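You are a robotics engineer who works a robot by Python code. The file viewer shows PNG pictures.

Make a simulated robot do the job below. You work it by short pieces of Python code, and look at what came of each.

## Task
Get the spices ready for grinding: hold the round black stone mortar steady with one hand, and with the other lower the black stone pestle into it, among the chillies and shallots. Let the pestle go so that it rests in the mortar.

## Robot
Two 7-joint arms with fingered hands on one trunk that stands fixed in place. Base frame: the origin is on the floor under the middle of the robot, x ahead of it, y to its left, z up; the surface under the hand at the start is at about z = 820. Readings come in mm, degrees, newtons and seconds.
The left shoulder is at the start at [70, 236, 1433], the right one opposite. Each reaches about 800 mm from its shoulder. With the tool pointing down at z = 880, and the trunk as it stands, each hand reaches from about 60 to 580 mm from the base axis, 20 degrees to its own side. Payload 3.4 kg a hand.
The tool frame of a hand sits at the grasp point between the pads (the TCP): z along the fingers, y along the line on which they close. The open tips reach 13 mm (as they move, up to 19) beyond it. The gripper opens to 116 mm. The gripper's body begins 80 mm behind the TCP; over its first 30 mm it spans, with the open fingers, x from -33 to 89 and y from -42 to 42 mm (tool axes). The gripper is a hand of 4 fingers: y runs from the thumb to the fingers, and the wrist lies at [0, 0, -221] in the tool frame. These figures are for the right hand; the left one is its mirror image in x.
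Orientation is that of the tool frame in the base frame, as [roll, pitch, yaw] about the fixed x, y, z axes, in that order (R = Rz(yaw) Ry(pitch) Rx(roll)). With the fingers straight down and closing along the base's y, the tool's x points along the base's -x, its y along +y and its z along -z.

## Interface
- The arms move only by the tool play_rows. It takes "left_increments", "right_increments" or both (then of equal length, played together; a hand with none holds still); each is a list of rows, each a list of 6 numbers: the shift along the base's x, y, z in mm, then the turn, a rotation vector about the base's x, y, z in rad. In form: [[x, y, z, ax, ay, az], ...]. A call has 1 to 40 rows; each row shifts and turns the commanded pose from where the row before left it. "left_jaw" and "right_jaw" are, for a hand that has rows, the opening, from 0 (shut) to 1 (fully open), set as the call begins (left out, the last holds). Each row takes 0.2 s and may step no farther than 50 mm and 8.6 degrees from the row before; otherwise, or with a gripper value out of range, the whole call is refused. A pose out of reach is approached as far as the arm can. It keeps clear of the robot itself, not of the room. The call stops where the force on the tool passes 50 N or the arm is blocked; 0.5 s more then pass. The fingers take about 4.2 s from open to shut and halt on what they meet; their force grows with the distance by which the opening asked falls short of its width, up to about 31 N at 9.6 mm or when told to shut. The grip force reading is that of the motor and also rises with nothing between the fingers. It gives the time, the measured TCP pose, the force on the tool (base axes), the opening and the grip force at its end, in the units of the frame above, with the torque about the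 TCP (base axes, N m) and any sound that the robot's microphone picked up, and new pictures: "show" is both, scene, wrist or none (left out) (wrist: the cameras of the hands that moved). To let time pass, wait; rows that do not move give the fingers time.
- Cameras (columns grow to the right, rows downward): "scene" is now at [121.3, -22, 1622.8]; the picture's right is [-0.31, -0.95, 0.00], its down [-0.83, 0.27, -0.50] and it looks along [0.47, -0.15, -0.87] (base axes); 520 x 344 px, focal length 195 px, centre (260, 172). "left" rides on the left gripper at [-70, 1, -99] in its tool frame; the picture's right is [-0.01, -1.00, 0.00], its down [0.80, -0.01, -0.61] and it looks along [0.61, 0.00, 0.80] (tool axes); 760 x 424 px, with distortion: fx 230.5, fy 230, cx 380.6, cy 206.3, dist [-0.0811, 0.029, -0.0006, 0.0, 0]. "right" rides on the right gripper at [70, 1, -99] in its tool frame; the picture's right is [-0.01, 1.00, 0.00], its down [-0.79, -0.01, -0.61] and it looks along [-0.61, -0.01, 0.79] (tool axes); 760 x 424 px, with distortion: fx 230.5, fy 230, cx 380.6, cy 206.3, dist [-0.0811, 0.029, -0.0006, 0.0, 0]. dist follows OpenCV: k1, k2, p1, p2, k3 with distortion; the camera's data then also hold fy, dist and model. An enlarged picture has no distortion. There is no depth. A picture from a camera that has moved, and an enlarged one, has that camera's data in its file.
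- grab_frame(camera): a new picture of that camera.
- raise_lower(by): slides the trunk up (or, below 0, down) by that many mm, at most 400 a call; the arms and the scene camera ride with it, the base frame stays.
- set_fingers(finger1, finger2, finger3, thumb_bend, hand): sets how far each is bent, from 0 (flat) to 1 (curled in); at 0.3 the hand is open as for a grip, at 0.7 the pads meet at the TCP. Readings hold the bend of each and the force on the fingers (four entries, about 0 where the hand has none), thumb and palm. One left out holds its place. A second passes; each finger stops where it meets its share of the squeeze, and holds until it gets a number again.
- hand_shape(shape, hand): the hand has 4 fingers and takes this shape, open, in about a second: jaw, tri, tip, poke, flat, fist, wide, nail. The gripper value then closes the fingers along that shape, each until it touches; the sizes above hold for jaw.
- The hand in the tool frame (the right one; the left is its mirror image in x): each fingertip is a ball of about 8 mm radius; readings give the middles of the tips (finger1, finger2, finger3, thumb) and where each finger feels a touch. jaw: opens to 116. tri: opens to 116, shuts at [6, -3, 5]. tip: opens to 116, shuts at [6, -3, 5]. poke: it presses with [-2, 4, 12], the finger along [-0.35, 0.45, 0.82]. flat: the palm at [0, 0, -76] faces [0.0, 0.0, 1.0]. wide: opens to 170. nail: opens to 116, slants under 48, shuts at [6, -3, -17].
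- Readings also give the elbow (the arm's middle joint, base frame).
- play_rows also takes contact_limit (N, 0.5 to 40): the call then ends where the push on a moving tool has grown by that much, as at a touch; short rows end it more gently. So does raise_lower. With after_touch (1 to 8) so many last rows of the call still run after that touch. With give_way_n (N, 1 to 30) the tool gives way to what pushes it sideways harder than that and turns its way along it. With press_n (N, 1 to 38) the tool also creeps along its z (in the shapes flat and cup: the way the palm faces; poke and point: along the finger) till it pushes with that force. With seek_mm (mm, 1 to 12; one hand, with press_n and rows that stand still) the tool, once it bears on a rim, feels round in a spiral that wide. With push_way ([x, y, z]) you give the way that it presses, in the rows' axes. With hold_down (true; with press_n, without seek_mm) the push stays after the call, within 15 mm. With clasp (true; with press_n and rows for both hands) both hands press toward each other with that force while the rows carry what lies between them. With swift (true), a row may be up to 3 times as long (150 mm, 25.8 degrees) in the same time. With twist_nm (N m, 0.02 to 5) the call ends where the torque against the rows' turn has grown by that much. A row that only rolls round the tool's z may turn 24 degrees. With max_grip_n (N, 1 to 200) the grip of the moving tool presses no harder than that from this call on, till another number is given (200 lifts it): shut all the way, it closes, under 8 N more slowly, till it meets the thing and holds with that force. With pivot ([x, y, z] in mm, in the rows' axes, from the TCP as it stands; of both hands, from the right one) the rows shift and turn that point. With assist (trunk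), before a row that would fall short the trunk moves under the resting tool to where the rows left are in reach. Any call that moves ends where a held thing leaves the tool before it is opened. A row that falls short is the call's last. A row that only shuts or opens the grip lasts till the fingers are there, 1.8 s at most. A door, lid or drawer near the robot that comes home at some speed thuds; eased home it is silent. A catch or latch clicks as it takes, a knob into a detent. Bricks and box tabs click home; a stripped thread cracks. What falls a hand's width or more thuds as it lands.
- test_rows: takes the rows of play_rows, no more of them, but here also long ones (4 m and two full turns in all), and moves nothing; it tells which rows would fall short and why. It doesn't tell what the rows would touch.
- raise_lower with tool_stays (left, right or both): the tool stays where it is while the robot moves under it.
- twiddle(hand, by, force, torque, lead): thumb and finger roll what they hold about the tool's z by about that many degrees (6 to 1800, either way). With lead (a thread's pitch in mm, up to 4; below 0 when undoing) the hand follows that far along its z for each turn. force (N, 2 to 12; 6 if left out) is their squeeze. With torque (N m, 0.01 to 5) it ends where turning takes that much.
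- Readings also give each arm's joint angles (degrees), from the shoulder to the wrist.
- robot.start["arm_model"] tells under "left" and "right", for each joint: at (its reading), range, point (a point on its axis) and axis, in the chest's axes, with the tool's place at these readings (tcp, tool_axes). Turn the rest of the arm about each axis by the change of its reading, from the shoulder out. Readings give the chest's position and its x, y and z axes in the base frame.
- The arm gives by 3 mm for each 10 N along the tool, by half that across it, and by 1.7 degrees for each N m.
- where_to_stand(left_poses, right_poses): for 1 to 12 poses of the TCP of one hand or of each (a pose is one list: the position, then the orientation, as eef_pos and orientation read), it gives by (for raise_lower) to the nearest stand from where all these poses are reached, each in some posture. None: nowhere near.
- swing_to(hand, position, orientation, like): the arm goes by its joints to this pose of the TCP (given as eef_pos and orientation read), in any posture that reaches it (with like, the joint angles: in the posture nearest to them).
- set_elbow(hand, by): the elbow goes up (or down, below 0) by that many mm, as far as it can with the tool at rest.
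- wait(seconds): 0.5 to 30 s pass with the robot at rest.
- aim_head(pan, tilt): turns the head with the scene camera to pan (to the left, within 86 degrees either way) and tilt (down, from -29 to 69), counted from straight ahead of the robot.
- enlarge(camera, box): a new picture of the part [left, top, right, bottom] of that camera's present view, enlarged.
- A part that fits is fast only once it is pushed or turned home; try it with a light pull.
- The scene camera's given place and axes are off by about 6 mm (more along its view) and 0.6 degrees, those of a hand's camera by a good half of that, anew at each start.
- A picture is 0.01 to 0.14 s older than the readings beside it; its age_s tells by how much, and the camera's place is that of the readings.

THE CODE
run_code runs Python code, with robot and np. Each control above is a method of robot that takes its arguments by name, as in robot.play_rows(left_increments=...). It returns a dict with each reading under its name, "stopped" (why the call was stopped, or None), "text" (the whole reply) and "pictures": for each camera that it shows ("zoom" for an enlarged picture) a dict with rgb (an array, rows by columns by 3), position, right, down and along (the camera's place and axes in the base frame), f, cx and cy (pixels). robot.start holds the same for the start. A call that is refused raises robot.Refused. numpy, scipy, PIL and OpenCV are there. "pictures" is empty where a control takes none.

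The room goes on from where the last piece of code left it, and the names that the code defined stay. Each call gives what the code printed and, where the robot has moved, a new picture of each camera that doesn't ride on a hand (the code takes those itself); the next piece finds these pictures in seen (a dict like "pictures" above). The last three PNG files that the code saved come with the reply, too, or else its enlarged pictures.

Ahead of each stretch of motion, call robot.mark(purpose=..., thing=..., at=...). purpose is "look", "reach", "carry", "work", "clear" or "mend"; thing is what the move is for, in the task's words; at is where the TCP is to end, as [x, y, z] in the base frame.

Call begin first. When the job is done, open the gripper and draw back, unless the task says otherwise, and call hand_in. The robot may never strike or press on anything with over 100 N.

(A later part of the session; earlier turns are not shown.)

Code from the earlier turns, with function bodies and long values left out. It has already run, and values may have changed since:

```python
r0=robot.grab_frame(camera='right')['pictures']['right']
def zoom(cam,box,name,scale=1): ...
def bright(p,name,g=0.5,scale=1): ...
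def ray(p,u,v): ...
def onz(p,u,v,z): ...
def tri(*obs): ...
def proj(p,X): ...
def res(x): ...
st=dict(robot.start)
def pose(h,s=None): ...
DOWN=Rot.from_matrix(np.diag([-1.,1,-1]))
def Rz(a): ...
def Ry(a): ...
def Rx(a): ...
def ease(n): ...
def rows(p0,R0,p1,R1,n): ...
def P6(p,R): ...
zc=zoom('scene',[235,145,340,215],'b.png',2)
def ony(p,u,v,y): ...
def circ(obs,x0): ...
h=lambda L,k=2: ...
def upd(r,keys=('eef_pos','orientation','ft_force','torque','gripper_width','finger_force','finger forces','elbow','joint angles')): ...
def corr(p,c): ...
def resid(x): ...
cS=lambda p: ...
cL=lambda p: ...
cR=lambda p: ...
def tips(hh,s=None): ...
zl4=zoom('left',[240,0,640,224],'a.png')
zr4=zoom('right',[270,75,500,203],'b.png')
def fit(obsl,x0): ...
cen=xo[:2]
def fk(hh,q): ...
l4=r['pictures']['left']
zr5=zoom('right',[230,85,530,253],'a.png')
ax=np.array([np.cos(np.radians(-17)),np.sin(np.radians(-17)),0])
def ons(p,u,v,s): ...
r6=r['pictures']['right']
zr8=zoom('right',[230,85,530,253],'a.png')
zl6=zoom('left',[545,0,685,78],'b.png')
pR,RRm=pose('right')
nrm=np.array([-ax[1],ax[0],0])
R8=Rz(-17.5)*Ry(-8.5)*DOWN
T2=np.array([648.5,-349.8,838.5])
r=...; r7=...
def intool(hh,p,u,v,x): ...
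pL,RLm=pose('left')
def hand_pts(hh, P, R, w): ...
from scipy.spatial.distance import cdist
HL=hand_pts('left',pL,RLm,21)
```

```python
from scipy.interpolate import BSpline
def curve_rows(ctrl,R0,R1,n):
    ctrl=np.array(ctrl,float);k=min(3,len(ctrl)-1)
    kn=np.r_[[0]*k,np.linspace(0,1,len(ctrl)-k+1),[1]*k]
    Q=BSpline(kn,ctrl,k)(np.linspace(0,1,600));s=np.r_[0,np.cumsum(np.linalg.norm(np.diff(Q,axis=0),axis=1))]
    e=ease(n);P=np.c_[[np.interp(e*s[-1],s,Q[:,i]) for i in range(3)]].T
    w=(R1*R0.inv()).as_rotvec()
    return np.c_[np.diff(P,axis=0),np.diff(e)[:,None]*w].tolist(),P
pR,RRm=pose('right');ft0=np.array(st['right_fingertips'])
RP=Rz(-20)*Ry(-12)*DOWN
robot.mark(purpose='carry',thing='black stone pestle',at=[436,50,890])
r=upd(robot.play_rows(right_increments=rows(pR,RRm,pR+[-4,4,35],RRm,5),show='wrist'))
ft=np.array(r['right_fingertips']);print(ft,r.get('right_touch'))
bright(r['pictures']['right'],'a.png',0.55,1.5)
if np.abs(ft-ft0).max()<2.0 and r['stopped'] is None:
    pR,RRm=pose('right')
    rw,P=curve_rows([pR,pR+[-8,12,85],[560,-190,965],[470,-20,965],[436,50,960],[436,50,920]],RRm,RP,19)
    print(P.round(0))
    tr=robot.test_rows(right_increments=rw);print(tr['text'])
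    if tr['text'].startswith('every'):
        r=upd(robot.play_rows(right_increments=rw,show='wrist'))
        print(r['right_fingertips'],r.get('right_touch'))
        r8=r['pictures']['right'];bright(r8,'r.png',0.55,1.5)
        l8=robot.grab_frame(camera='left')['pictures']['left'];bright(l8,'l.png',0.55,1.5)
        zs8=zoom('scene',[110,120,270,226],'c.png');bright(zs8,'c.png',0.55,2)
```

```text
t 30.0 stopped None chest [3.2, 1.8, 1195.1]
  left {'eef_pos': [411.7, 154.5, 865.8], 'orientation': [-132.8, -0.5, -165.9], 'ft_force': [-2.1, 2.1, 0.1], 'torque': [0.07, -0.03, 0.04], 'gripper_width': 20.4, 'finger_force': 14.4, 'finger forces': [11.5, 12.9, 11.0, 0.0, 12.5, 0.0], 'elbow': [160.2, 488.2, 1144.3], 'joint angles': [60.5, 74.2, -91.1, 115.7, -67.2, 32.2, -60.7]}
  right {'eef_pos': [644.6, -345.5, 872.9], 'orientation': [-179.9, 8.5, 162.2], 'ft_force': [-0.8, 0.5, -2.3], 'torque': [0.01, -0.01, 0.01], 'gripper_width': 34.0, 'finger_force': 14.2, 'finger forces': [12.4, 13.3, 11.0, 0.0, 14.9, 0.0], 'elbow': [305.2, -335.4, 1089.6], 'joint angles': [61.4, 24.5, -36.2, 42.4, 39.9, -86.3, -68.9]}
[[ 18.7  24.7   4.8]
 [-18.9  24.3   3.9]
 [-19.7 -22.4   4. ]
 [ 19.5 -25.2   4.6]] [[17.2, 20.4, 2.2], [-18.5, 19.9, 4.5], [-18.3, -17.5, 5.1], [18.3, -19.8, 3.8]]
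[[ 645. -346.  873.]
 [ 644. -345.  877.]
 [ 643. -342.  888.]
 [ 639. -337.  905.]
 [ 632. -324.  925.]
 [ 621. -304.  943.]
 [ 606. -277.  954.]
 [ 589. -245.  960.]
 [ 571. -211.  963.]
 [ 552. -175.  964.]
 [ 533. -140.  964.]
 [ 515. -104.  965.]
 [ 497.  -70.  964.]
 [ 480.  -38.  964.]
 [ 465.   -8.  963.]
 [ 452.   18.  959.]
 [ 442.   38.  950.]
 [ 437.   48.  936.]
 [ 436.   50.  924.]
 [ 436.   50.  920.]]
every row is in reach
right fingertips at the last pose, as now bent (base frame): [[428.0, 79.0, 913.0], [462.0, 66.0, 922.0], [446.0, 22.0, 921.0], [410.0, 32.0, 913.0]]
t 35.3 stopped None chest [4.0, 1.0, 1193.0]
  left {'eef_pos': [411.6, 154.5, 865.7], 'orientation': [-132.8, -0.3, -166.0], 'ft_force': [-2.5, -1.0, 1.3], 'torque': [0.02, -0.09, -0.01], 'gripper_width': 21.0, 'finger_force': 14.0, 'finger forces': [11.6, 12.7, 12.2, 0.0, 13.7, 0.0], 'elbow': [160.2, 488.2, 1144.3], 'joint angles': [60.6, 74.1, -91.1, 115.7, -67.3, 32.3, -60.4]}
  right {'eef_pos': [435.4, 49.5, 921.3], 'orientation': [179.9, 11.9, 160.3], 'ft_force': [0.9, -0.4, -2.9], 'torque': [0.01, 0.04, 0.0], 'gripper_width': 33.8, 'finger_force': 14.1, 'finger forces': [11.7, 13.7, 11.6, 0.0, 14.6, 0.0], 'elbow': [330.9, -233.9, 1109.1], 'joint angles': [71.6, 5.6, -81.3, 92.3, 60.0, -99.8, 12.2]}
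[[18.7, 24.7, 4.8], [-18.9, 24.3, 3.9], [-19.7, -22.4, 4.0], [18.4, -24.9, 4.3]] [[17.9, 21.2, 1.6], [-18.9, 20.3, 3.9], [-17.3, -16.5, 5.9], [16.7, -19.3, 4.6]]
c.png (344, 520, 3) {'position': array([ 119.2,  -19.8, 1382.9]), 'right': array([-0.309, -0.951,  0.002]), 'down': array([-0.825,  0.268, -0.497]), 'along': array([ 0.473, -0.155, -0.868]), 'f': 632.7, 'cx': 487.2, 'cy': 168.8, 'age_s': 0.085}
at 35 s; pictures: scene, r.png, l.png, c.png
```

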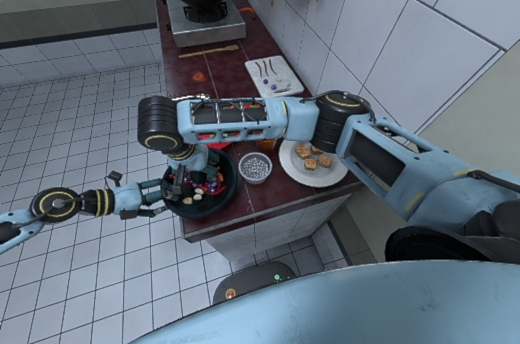

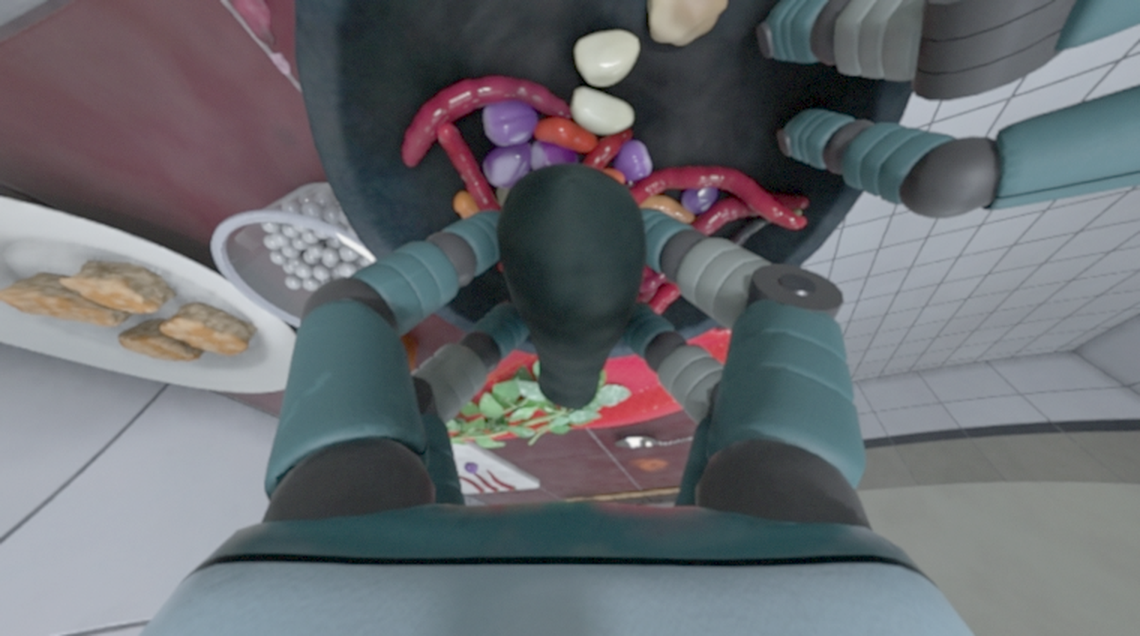

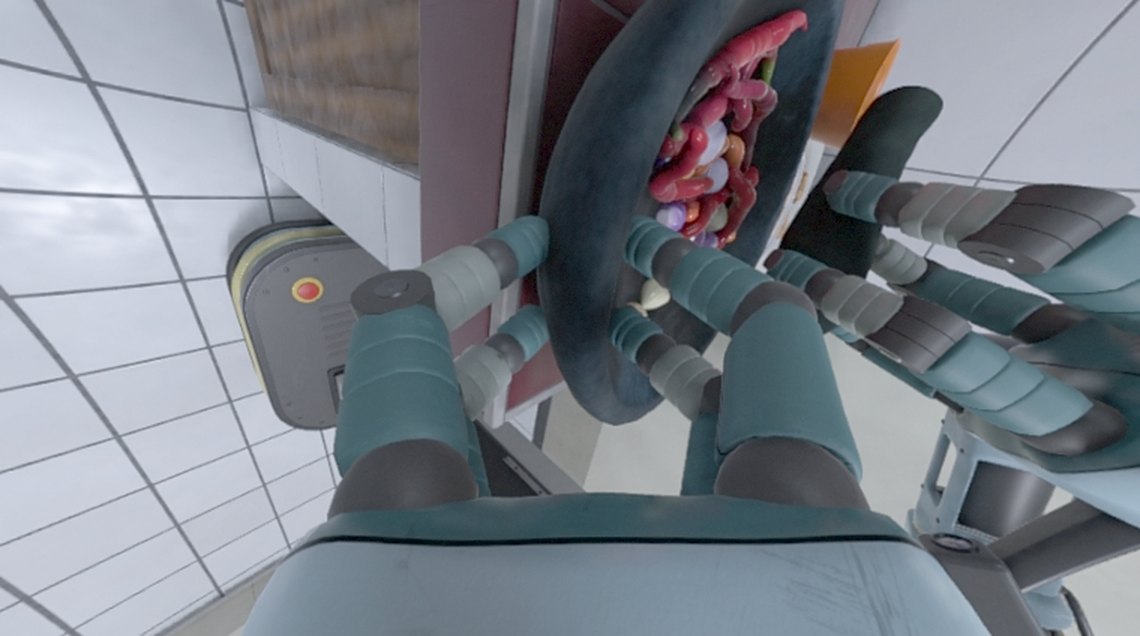

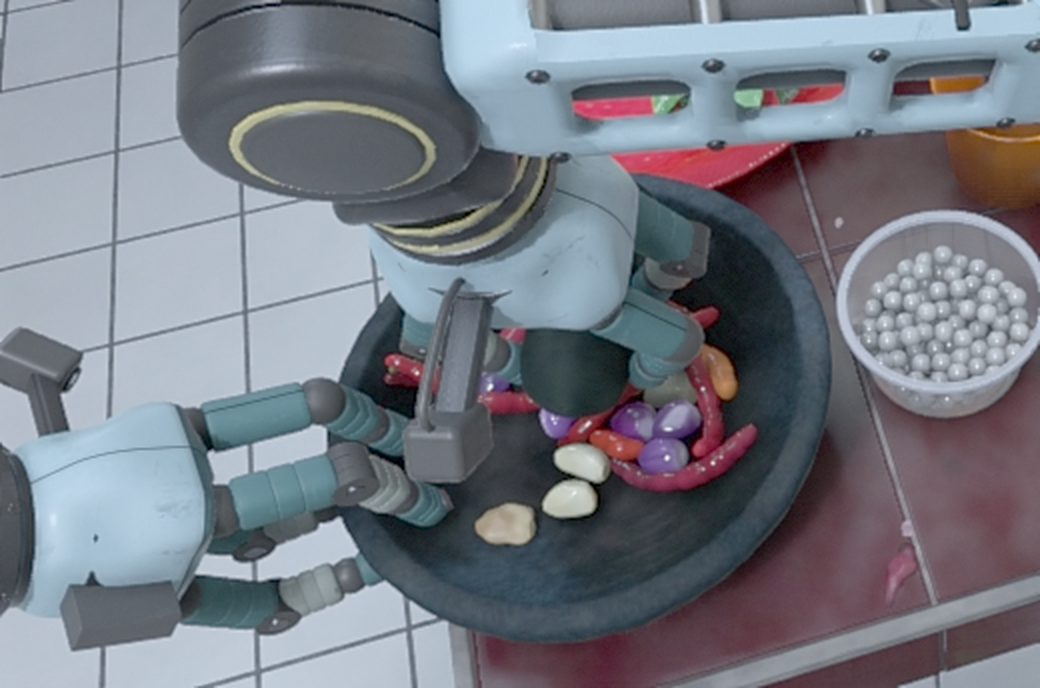

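```python
dz=[2,4,5,5,4]+[2.5]*13
r=upd(robot.play_rows(right_increments=[[0,0,-d,0,0,0] for d in dz],contact_limit=3.5,show='wrist'))
print(r['right_fingertips'],r.get('right_touch'))
r9=r['pictures']['right'];bright(r9,'r.png',0.55,1.5)
zl9=zoom('left',[380,0,700,178],'l.png');bright(zl9,'l.png',0.5,1.5)
zs9=zoom('scene',[110,120,270,226],'c.png');bright(zs9,'c.png',0.55,2)
```

```text
t 38.5 stopped stopped in row 14 (right hand): the force on the tool changed by as much as was asked; the commanded pose now lies on the row's line, as far along as the tool got chest [4.0, 0.9, 1193.0]
  left {'eef_pos': [411.6, 154.5, 865.7], 'orientation': [-132.9, -0.3, -166.0], 'ft_force': [-1.5, -0.4, 1.4], 'torque': [0.03, -0.08, -0.02], 'gripper_width': 21.0, 'finger_force': 14.0, 'finger forces': [11.6, 12.6, 12.0, 0.0, 13.6, 0.1], 'elbow': [160.1, 492.6, 1142.4], 'joint angles': [60.6, 74.1, -91.1, 115.7, -67.3, 32.3, -60.4]}
  right {'eef_pos': [435.5, 49.7, 885.9], 'orientation': [180.0, 11.9, 160.3], 'ft_force': [0.2, 0.5, -2.5], 'torque': [-0.02, 0.03, -0.02], 'gripper_width': 33.8, 'finger_force': 14.3, 'finger forces': [12.1, 13.9, 12.4, 0.1, 14.4, 0.0], 'elbow': [328.0, -234.1, 1095.2], 'joint angles': [68.5, 5.7, -84.1, 90.6, 56.8, -96.1, 11.8]}
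[[18.7, 24.7, 4.8], [-18.9, 24.3, 3.9], [-19.7, -22.4, 4.0], [18.4, -24.9, 4.3]] [[18.0, 19.4, 1.6], [-18.3, 20.0, 3.8], [-18.1, -17.0, 5.1], [17.0, -20.1, 3.9]]
l.png (422, 760, 3) {'position': array([461.8, 241.4, 931.4]), 'right': array([ 0.177, -0.656,  0.734]), 'down': array([-0.875,  0.237,  0.422]), 'along': array([-0.451, -0.717, -0.532]), 'f': 510.7, 'cx': 11.4, 'cy': 484.3, 'age_s': 0.065}
c.png (344, 520, 3) {'position': array([ 119.2,  -19.8, 1382.9]), 'right': array([-0.309, -0.951,  0.002]), 'down': array([-0.825,  0.268, -0.497]), 'along': array([ 0.473, -0.155, -0.868]), 'f': 632.7, 'cx': 487.2, 'cy': 168.8, 'age_s': 0.091}
at 39 s; pictures: scene, r.png, l.png, c.png
```

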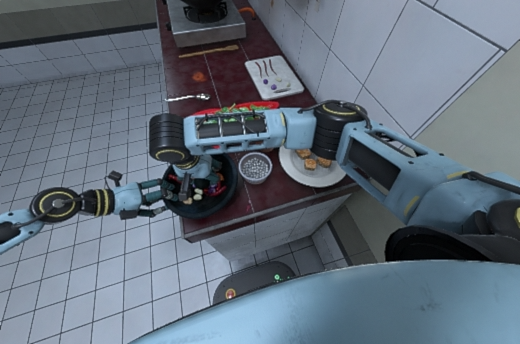

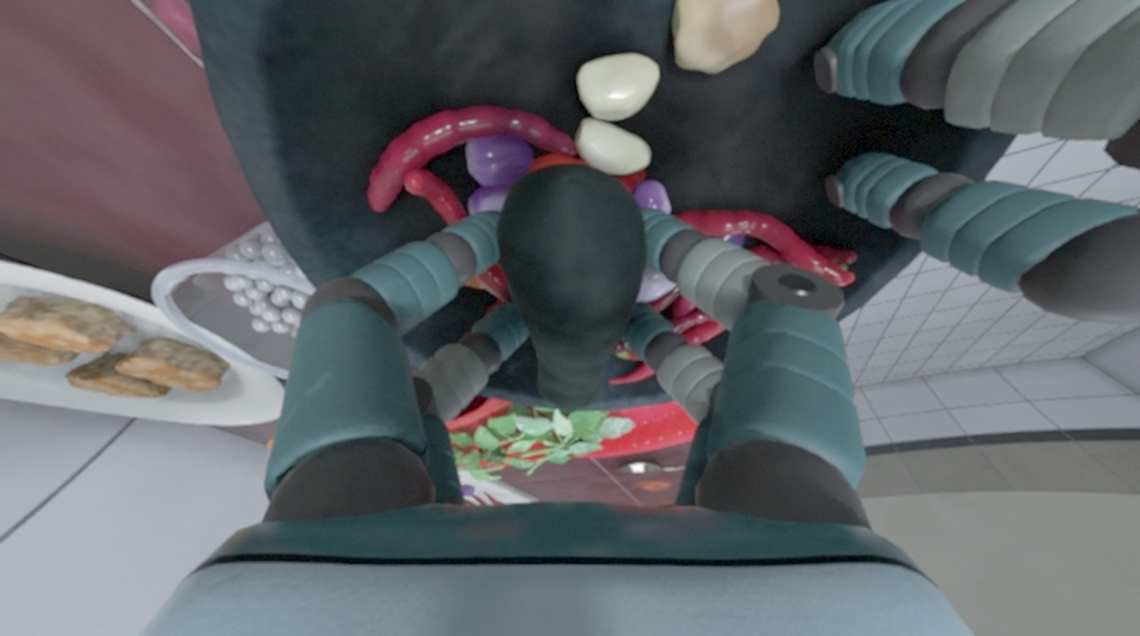

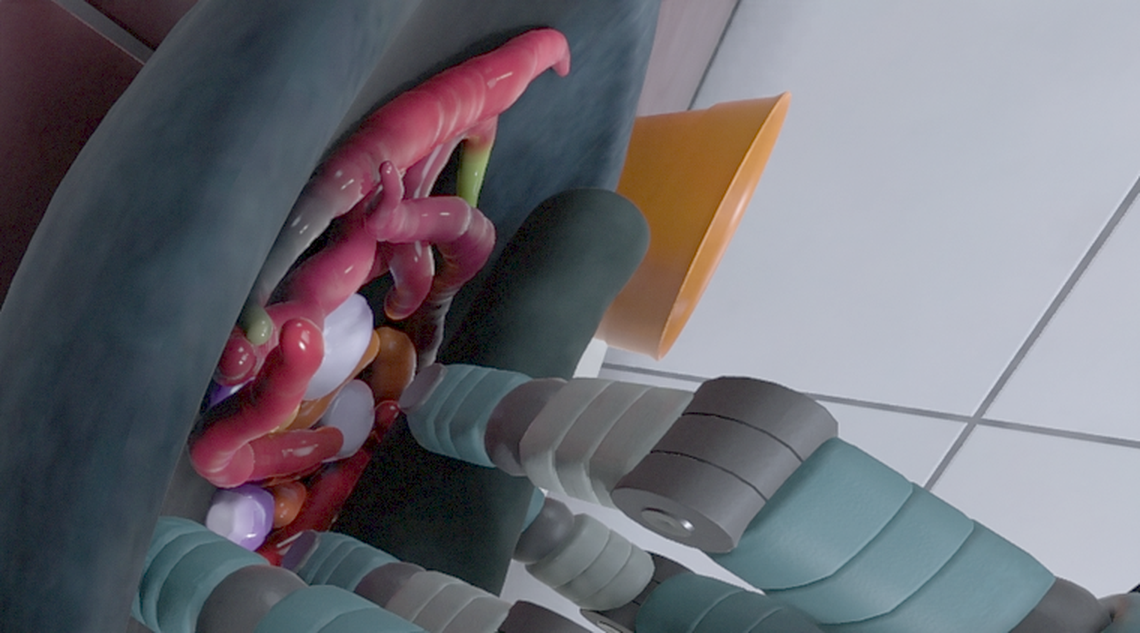

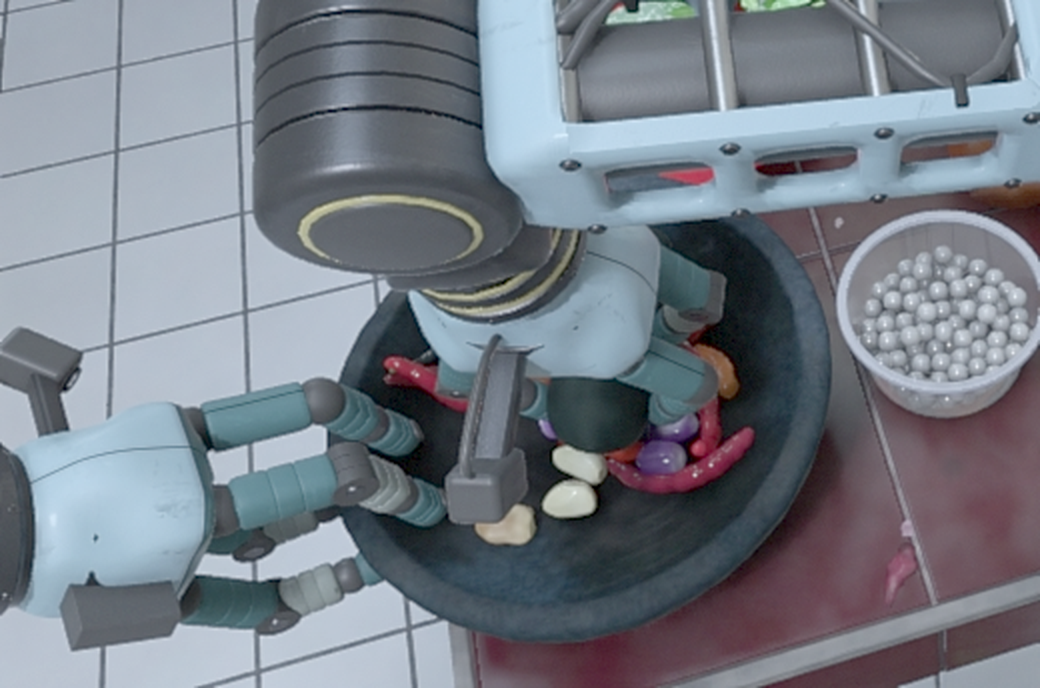

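```python
r=upd(robot.play_rows(right_increments=[[0,0,-1.2,0,0,0]]*12,contact_limit=4.0,show='wrist'))
print(r['right_fingertips'],r.get('right_touch'))
r9=r['pictures']['right'];bright(r9,'r.png',0.55,1.5)
zl9=zoom('left',[380,0,700,178],'l.png');bright(zl9,'l.png',0.5,1.5)
zs9=zoom('scene',[110,120,270,226],'c.png');bright(zs9,'c.png',0.55,2)
```

```text
t 39.8 stopped stopped in row 4 (right hand): the force on the tool changed by as much as was asked; the commanded pose now lies on the row's line, as far along as the tool got chest [4.0, 1.0, 1193.0]
  left {'eef_pos': [411.6, 154.5, 865.7], 'orientation': [-132.8, -0.3, -166.0], 'ft_force': [-1.9, -0.7, 1.6], 'torque': [0.04, -0.07, -0.01], 'gripper_width': 21.0, 'finger_force': 14.8, 'finger forces': [11.6, 12.8, 12.0, 0.0, 13.4, 0.1], 'elbow': [160.1, 492.6, 1142.4], 'joint angles': [60.6, 74.1, -91.1, 115.7, -67.3, 32.3, -60.4]}
  right {'eef_pos': [435.4, 49.3, 886.2], 'orientation': [180.0, 11.9, 160.3], 'ft_force': [-0.1, -0.2, -2.4], 'torque': [0.01, 0.02, -0.01], 'gripper_width': 33.8, 'finger_force': 14.4, 'finger forces': [12.3, 13.8, 12.4, 0.0, 14.4, 0.1], 'elbow': [329.1, -233.4, 1093.0], 'joint angles': [68.4, 5.6, -84.1, 90.3, 56.7, -96.0, 11.7]}
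[[18.7, 24.7, 4.8], [-18.9, 24.3, 3.9], [-19.7, -22.4, 4.0], [18.4, -24.9, 4.3]] [[17.7, 20.3, 1.9], [-18.2, 19.5, 3.5], [-17.6, -16.7, 4.9], [17.3, -19.8, 2.9]]
l.png (422, 760, 3) {'position': array([461.8, 241.4, 931.5]), 'right': array([ 0.177, -0.656,  0.734]), 'down': array([-0.875,  0.237,  0.422]), 'along': array([-0.451, -0.717, -0.532]), 'f': 510.7, 'cx': 11.4, 'cy': 484.3, 'age_s': 0.083}
c.png (344, 520, 3) {'position': array([ 119.2,  -19.8, 1382.9]), 'right': array([-0.309, -0.951,  0.002]), 'down': array([-0.825,  0.268, -0.497]), 'along': array([ 0.473, -0.155, -0.868]), 'f': 632.7, 'cx': 487.2, 'cy': 168.8, 'age_s': 0.076}
at 40 s; pictures: scene, r.png, l.png, c.png
```

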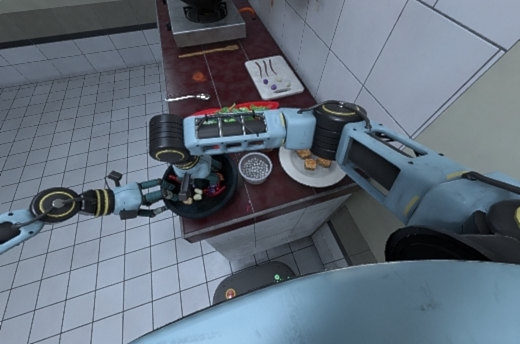

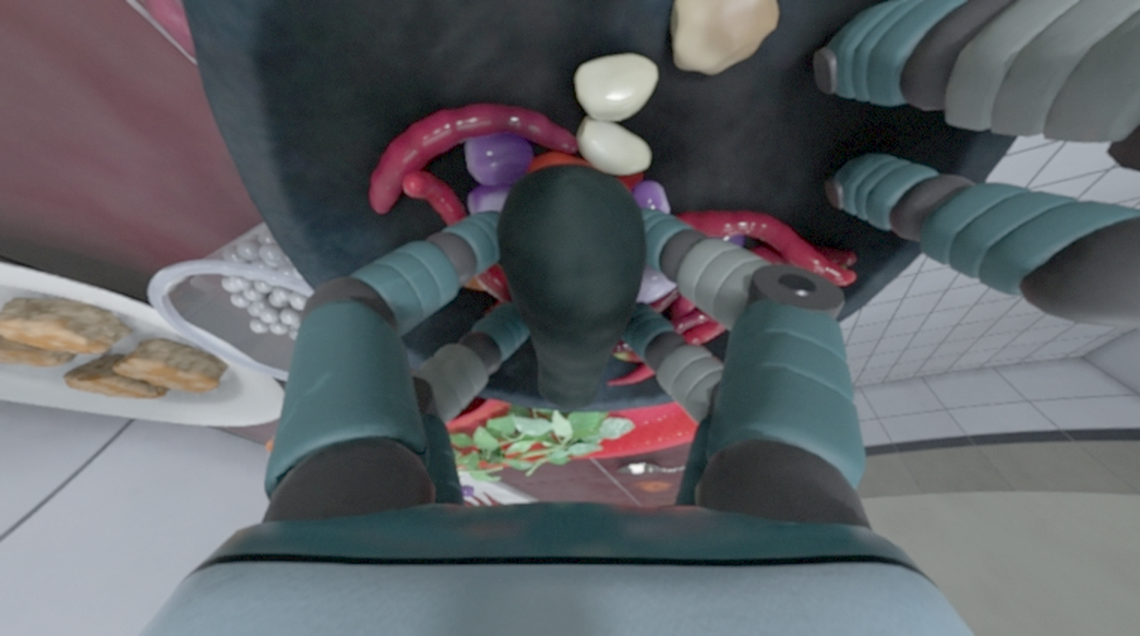

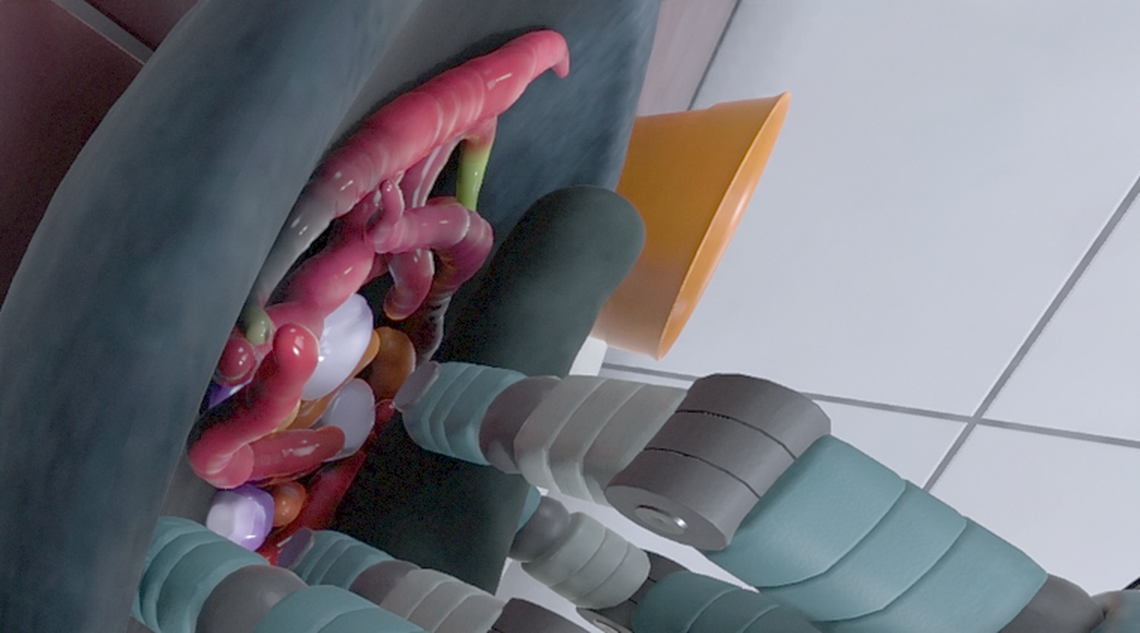

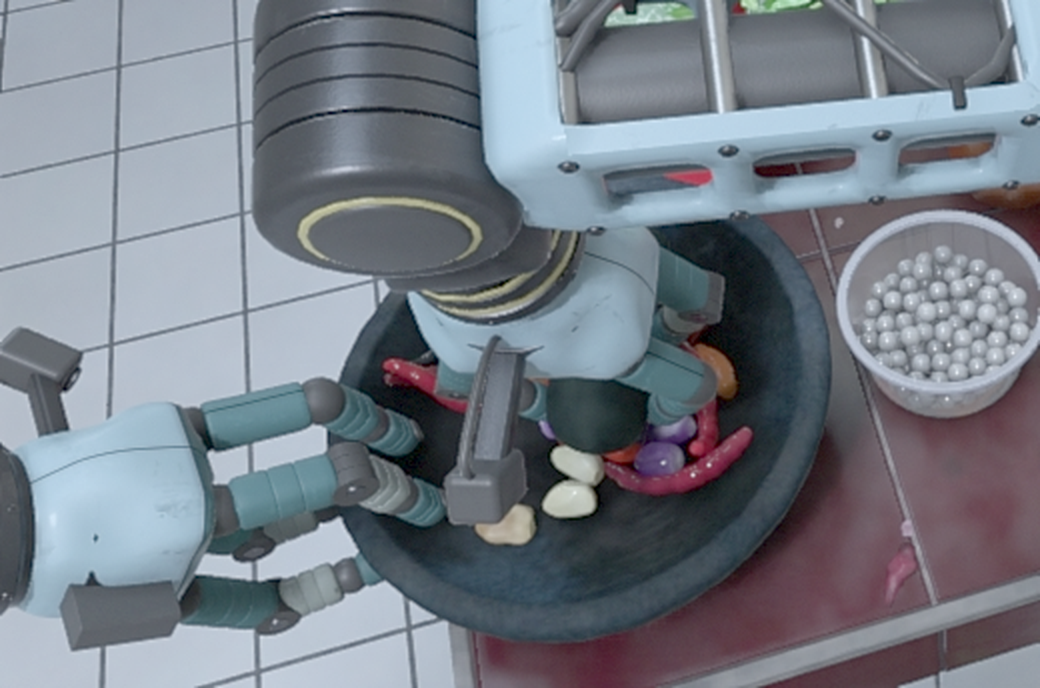

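```python
robot.mark(purpose='clear',thing='black stone pestle',at=[450,-130,1010])
r=upd(robot.play_rows(right_increments=[[0]*6]*5,right_jaw=0.47,show='wrist'))
print(r['right_fingertips'],r.get('right_touch'),r.get('right_mean force'))
print([l for l in r['text'].split('\n') if 'sound' in l or 'hear' in l])
r10=r['pictures']['right'];bright(r10,'r.png',0.55,1.5)
zl10=zoom('left',[380,0,700,178],'l.png');bright(zl10,'l.png',0.5,1.5)
zs10=zoom('scene',[110,120,270,226],'c.png');bright(zs10,'c.png',0.55,2)
```

```text
t 41.6 stopped None chest [3.8, 1.0, 1193.1]
  left {'eef_pos': [411.6, 154.5, 865.7], 'orientation': [-132.8, -0.3, -166.0], 'ft_force': [-2.1, 0.1, 0.6], 'torque': [0.01, -0.11, 0.0], 'gripper_width': 21.0, 'finger_force': 13.7, 'finger forces': [11.7, 12.7, 12.1, 0.0, 13.4, 0.0], 'elbow': [160.1, 492.6, 1142.4], 'joint angles': [60.6, 74.0, -91.1, 115.7, -67.3, 32.3, -60.4]}
  right {'eef_pos': [435.3, 49.4, 885.9], 'orientation': [179.9, 11.9, 160.3], 'ft_force': [0.3, 0.4, -0.1], 'torque': [0.01, -0.04, 0.01], 'gripper_width': 55.0, 'finger_force': 0.0, 'finger forces': [0.0, 0.1, 0.0, 0.0, 0.1, 0.0], 'elbow': [330.2, -233.6, 1094.2], 'joint angles': [68.4, 5.8, -84.1, 90.5, 56.7, -95.9, 11.6]}
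[[19.3, 34.4, 5.1], [-18.9, 36.6, 4.4], [-18.1, -34.7, 5.8], [18.0, -36.2, 5.0]] None [-0.04, 0.26, -0.44]
[]
l.png (422, 760, 3) {'position': array([461.8, 241.4, 931.5]), 'right': array([ 0.177, -0.656,  0.734]), 'down': array([-0.875,  0.236,  0.422]), 'along': array([-0.45 , -0.717, -0.532]), 'f': 510.7, 'cx': 11.4, 'cy': 484.3, 'age_s': 0.076}
c.png (344, 520, 3) {'position': array([ 118.9,  -19.8, 1383. ]), 'right': array([-0.309, -0.951,  0.002]), 'down': array([-0.825,  0.268, -0.498]), 'along': array([ 0.473, -0.155, -0.867]), 'f': 632.7, 'cx': 487.2, 'cy': 168.8, 'age_s': 0.068}
at 42 s; pictures: scene, r.png, l.png, c.png
```

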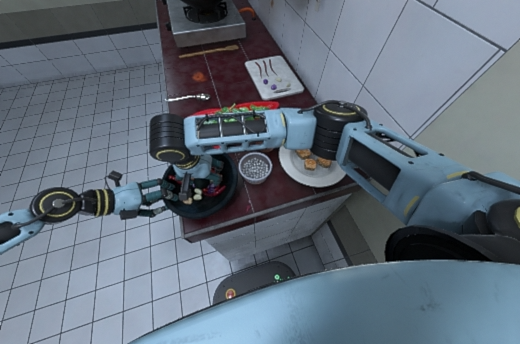

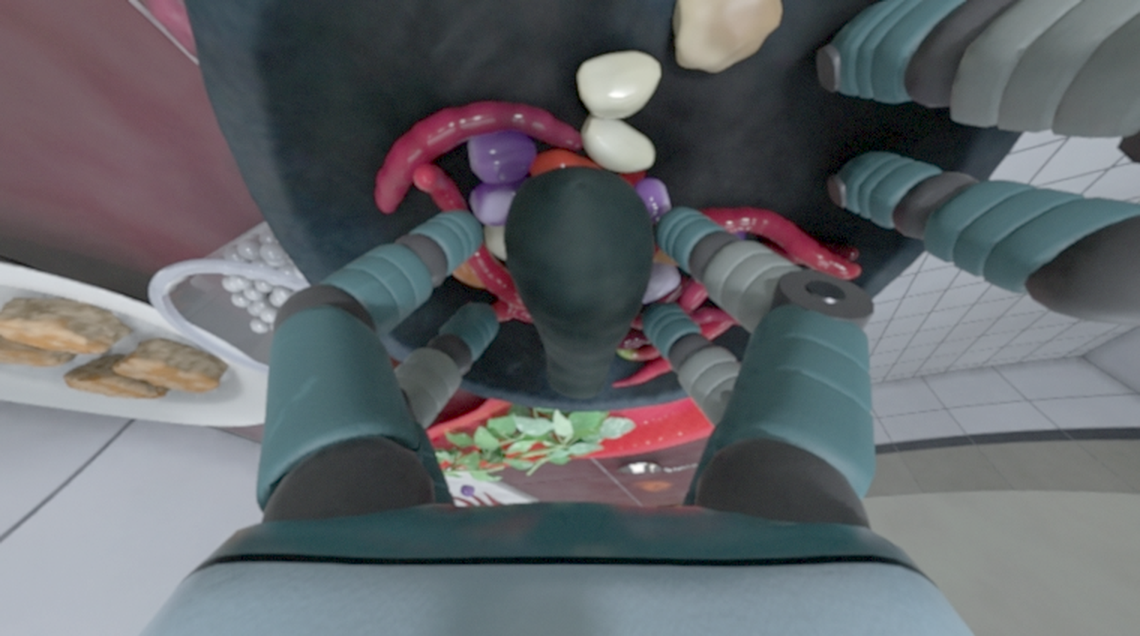

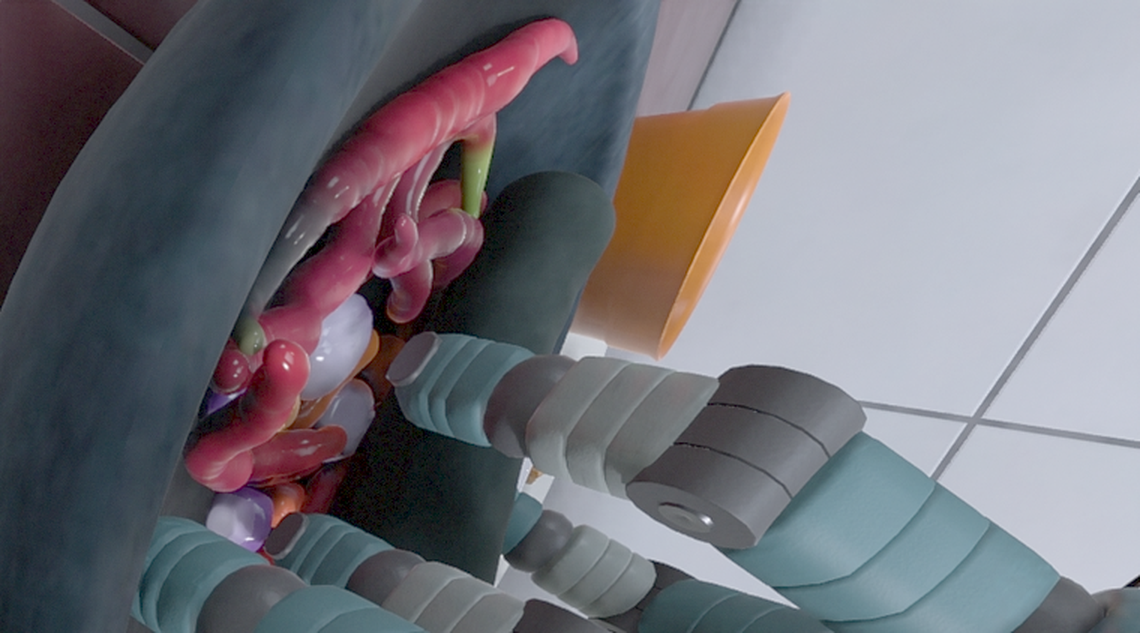

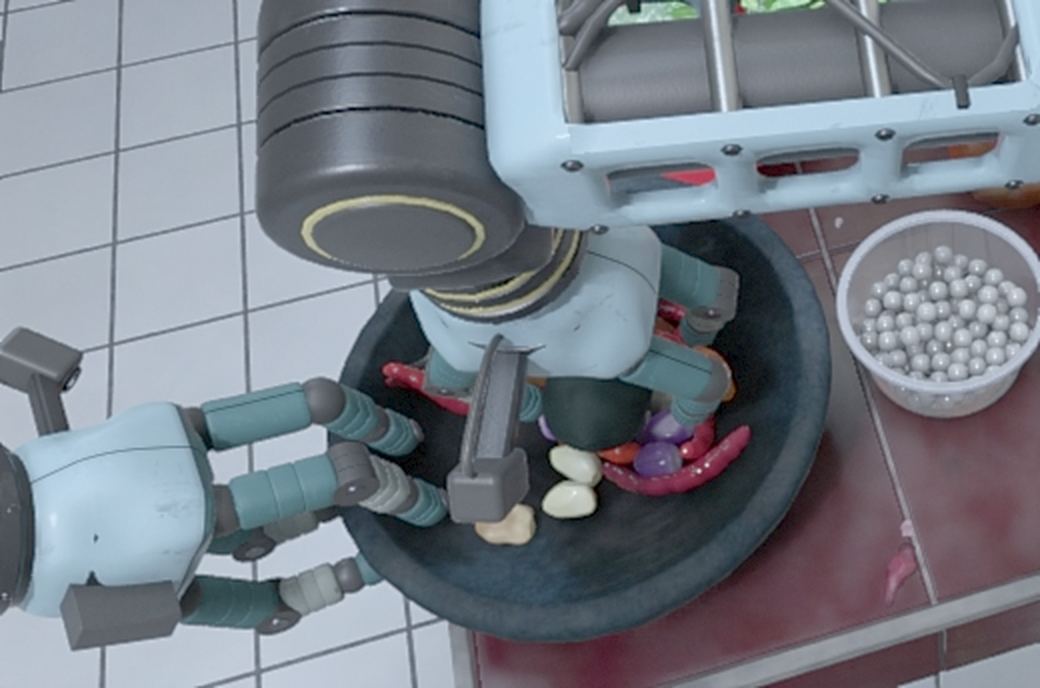

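```python
pR,RRm=pose('right')
end=[450,-85,1005]
robot.mark(purpose='clear',thing='black stone pestle',at=end)
rw,P=curve_rows([pR,pR+[0,2,40],pR+[0,2,95],[440,0,1000],end],RRm,Rz(-5)*Ry(-18)*DOWN,12)
# keep the hand's bearing until the tips are above the pestle
w=np.array(rw)[:,3:].sum(0);e=np.r_[np.zeros(4),np.diff(ease(8))];rw=np.c_[np.array(rw)[:,:3],e[:,None]*w].tolist()
print(P.round(0))
tr=robot.test_rows(right_increments=rw);print(tr['text'])
if tr['text'].startswith('every'):
    r=upd(robot.play_rows(right_increments=rw))
    zl11=zoom('left',[380,0,700,178],'l.png');bright(zl11,'l.png',0.5,1.5)
    zs11=zoom('scene',[110,120,270,226],'c.png');bright(zs11,'c.png',0.55,2)
```

```text
[[ 435.   49.  886.]
 [ 435.   50.  890.]
 [ 435.   50.  902.]
 [ 435.   50.  920.]
 [ 436.   49.  943.]
 [ 436.   41.  967.]
 [ 438.   22.  986.]
 [ 441.   -3.  995.]
 [ 443.  -28. 1000.]
 [ 446.  -51. 1002.]
 [ 448.  -69. 1004.]
 [ 449.  -81. 1005.]
 [ 450.  -85. 1005.]]
every row is in reach
right fingertips at the last pose, as now bent (base frame): [[437.0, -49.0, 994.0], [473.0, -51.0, 1006.0], [467.0, -122.0, 1005.0], [432.0, -119.0, 994.0]]
t 44.6 stopped None chest [2.2, 0.1, 1192.7]
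  left {'eef_pos': [411.6, 154.5, 865.8], 'orientation': [-132.9, -0.3, -166.0], 'ft_force': [-1.8, 0.4, 0.0], 'torque': [0.06, -0.05, -0.03], 'gripper_width': 21.0, 'finger_force': 13.9, 'finger forces': [11.9, 13.2, 12.1, 0.0, 13.1, 0.1], 'elbow': [160.1, 492.6, 1142.4], 'joint angles': [60.6, 74.1, -91.1, 115.7, -67.2, 32.4, -60.5]}
  right {'eef_pos': [450.0, -85.5, 1003.7], 'orientation': [179.9, 18.1, 174.8], 'ft_force': [0.4, 0.2, -0.2], 'torque': [0.01, 0.01, 0.0], 'gripper_width': 55.0, 'finger_force': 0.0, 'finger forces': [0.0, 0.0, 0.0, 0.0, 0.1, 0.0], 'elbow': [306.3, -370.6, 1163.5], 'joint angles': [82.6, 35.6, -78.5, 117.9, 69.6, -97.5, -6.0]}
l.png (422, 760, 3) {'position': array([461.8, 241.4, 931.5]), 'right': array([ 0.177, -0.656,  0.734]), 'down': array([-0.875,  0.236,  0.422]), 'along': array([-0.451, -0.717, -0.532]), 'f': 510.7, 'cx': 11.4, 'cy': 484.3, 'age_s': 0.086}
c.png (344, 520, 3) {'position': array([ 118.9,  -20.4, 1382.5]), 'right': array([-0.309, -0.951,  0.001]), 'down': array([-0.825,  0.268, -0.497]), 'along': array([ 0.473, -0.155, -0.868]), 'f': 632.7, 'cx': 487.2, 'cy': 168.8, 'age_s': 0.079}
at 45 s; pictures: scene, l.png, c.png
```

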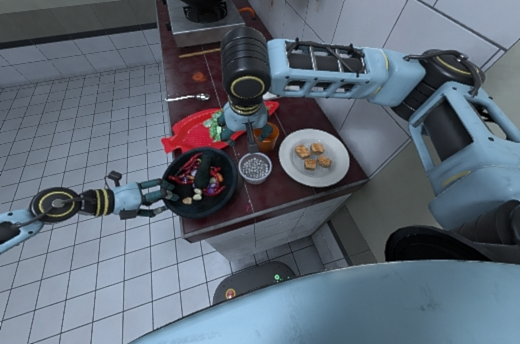

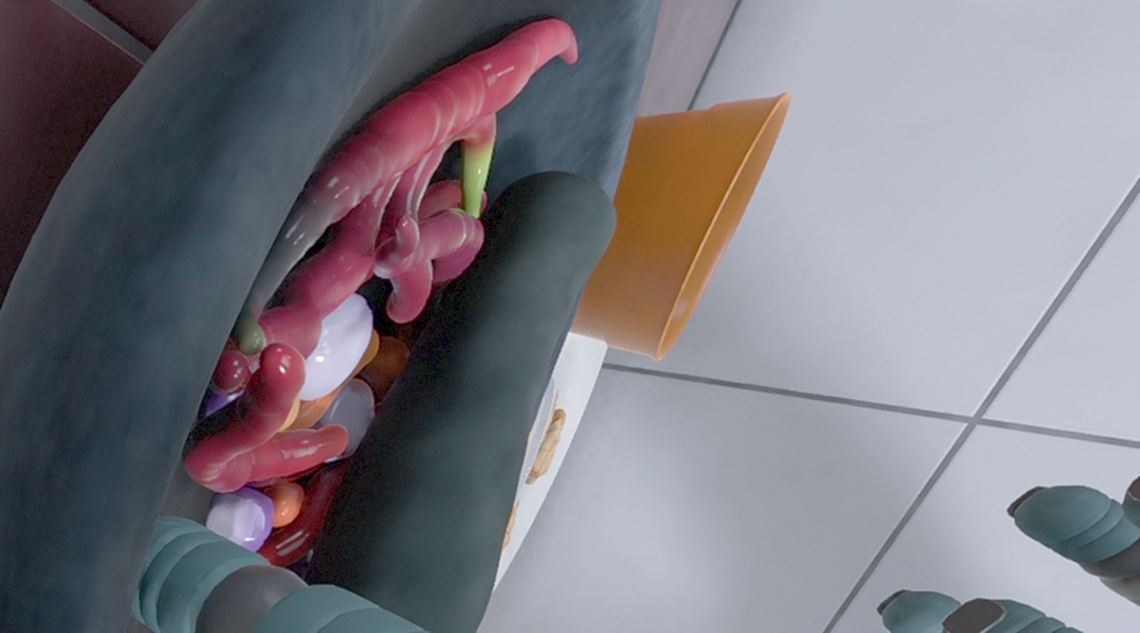

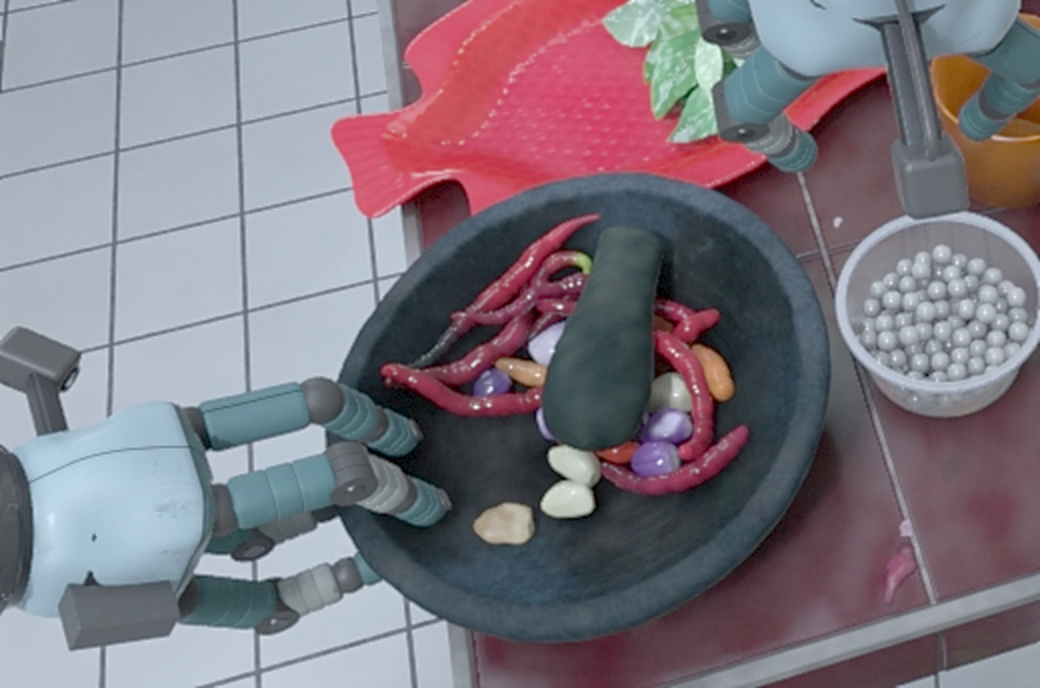

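```python
pL,RLm=pose('left')
end=pL-135*RLm.as_matrix()[:,2]+[15,0,0]
rw=[[0]*6]*4+rows(pL,RLm,end,RLm,9)
tr=robot.test_rows(left_increments=rw);print(end,tr['text'])
if tr['text'].startswith('every'):
    robot.mark(purpose='clear',thing='black stone mortar',at=end.tolist())
    r=upd(robot.play_rows(left_increments=rw,left_jaw=0.48,show='wrist'))
    print([l for l in r['text'].split('\n') if 'sound' in l or 'hear' in l])
    bright(r['pictures']['left'],'l.png',0.55,1.5)
    zs12=zoom('scene',[110,120,270,226],'c.png');bright(zs12,'c.png',0.55,2)
    zs13=zoom('scene',[120,60,350,212],'a.png');bright(zs13,'a.png',0.6,2)
    print('head',onz(cS(zs12),597/2,392/2,885),'handle end',onz(cS(zs12),630/2,240/2,880),'mortar centre',cen)
    print('rim now',[round(float(np.hypot(*(onz(cS(zs12),u/2,v/2,880)[:2]-cen))),1) for u,v in [(830,360),(620,173),(545,642),(326,440)]])
```

```text
[403.142 250.572 957.696] every row is in reach
left fingertips at the last pose, as now bent (base frame): [[420.0, 263.0, 942.0], [382.0, 255.0, 941.0], [388.0, 231.0, 967.0], [425.0, 241.0, 967.0]]
t 48.5 stopped None chest [2.3, 0.4, 1192.7]
  left {'eef_pos': [401.0, 249.9, 958.2], 'orientation': [-132.7, -0.5, -166.0], 'ft_force': [0.6, -0.3, -0.6], 'torque': [-0.02, 0.02, -0.04], 'gripper_width': 55.5, 'finger_force': 0.1, 'finger forces': [0.1, 0.0, 0.1, 0.0, 0.0, 0.0], 'elbow': [87.0, 512.8, 1187.8], 'joint angles': [65.3, 92.6, -81.5, 117.7, -50.3, 51.1, -72.2]}
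  right {'eef_pos': [450.4, -85.1, 1003.8], 'orientation': [179.9, 18.2, 174.8], 'ft_force': [0.2, 0.0, -0.2], 'torque': [0.0, 0.0, -0.04], 'gripper_width': 55.0, 'finger_force': 0.1, 'finger forces': [0.1, 0.0, 0.1, 0.0, 0.0, 0.0], 'elbow': [306.3, -370.6, 1163.5], 'joint angles': [82.6, 35.5, -78.5, 117.9, 69.5, -97.5, -5.9]}
[]
c.png (344, 520, 3) {'position': array([ 119. ,  -20.1, 1382.5]), 'right': array([-0.309, -0.951,  0.002]), 'down': array([-0.825,  0.268, -0.497]), 'along': array([ 0.473, -0.155, -0.868]), 'f': 632.7, 'cx': 487.2, 'cy': 168.8, 'age_s': 0.08}
a.png (344, 520, 3) {'position': array([ 119. ,  -20.1, 1382.5]), 'right': array([-0.309, -0.951,  0.002]), 'down': array([-0.825,  0.268, -0.497]), 'along': array([ 0.473, -0.155, -0.868]), 'f': 440.8, 'cx': 316.5, 'cy': 253.4, 'age_s': 0.08}
head [424.841  56.042 885.   ] handle end [504.28   29.057 880.   ] mortar centre [434.246  60.926]
rim now [108.0, 116.1, 116.7, 110.7]
at 48 s; pictures: scene, l.png, c.png, a.png
```

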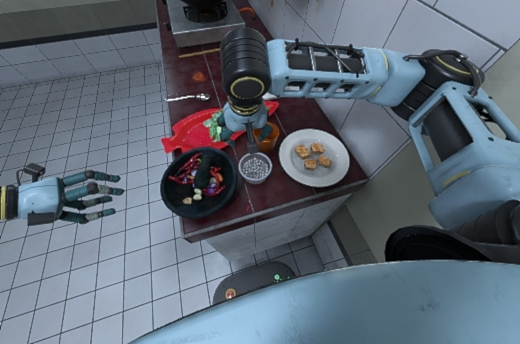

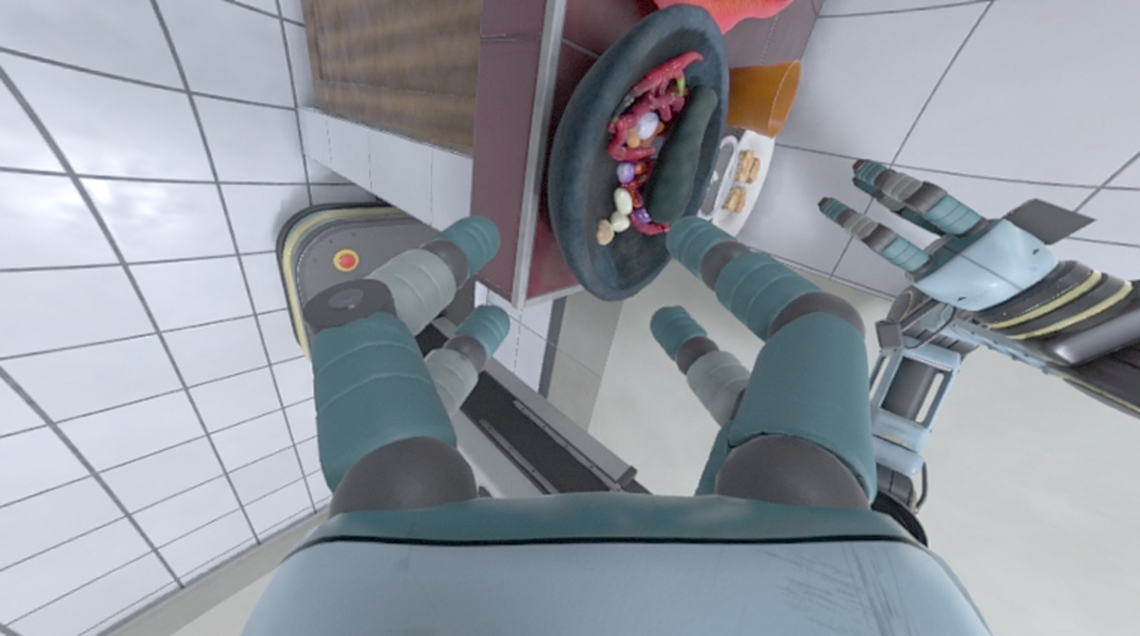

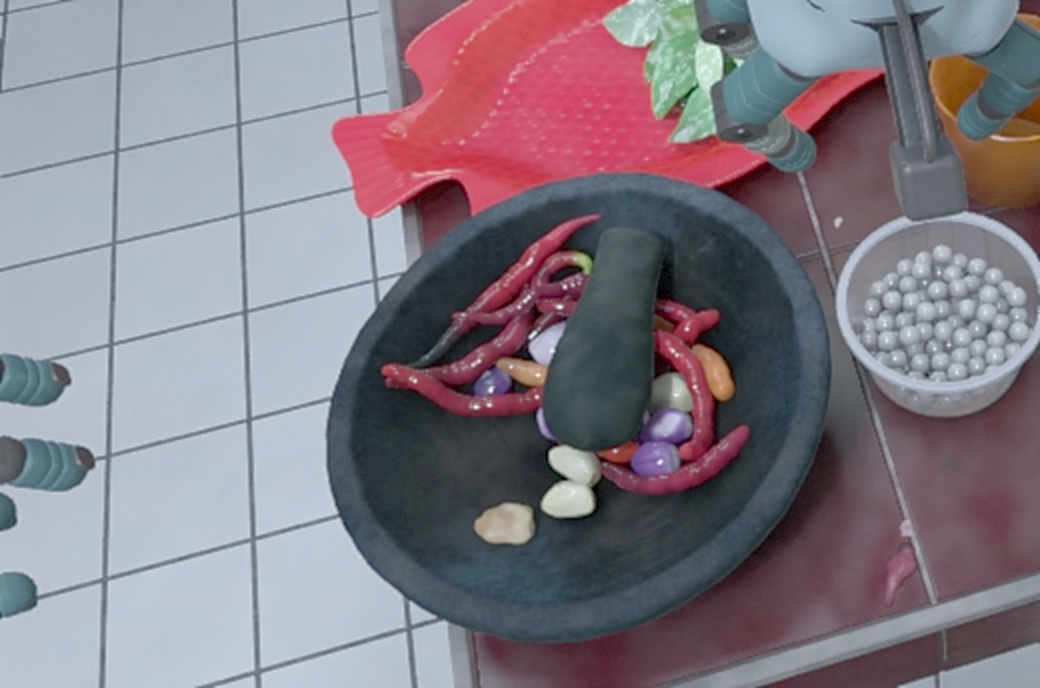

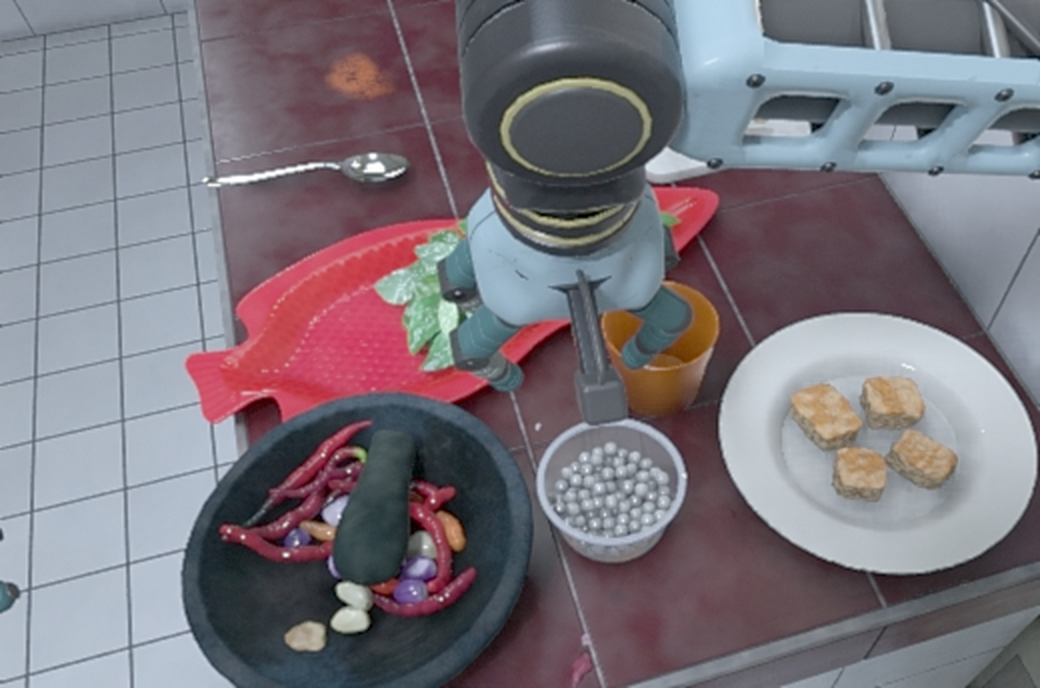

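Request:
hand_in()

```text
Handed in.
```

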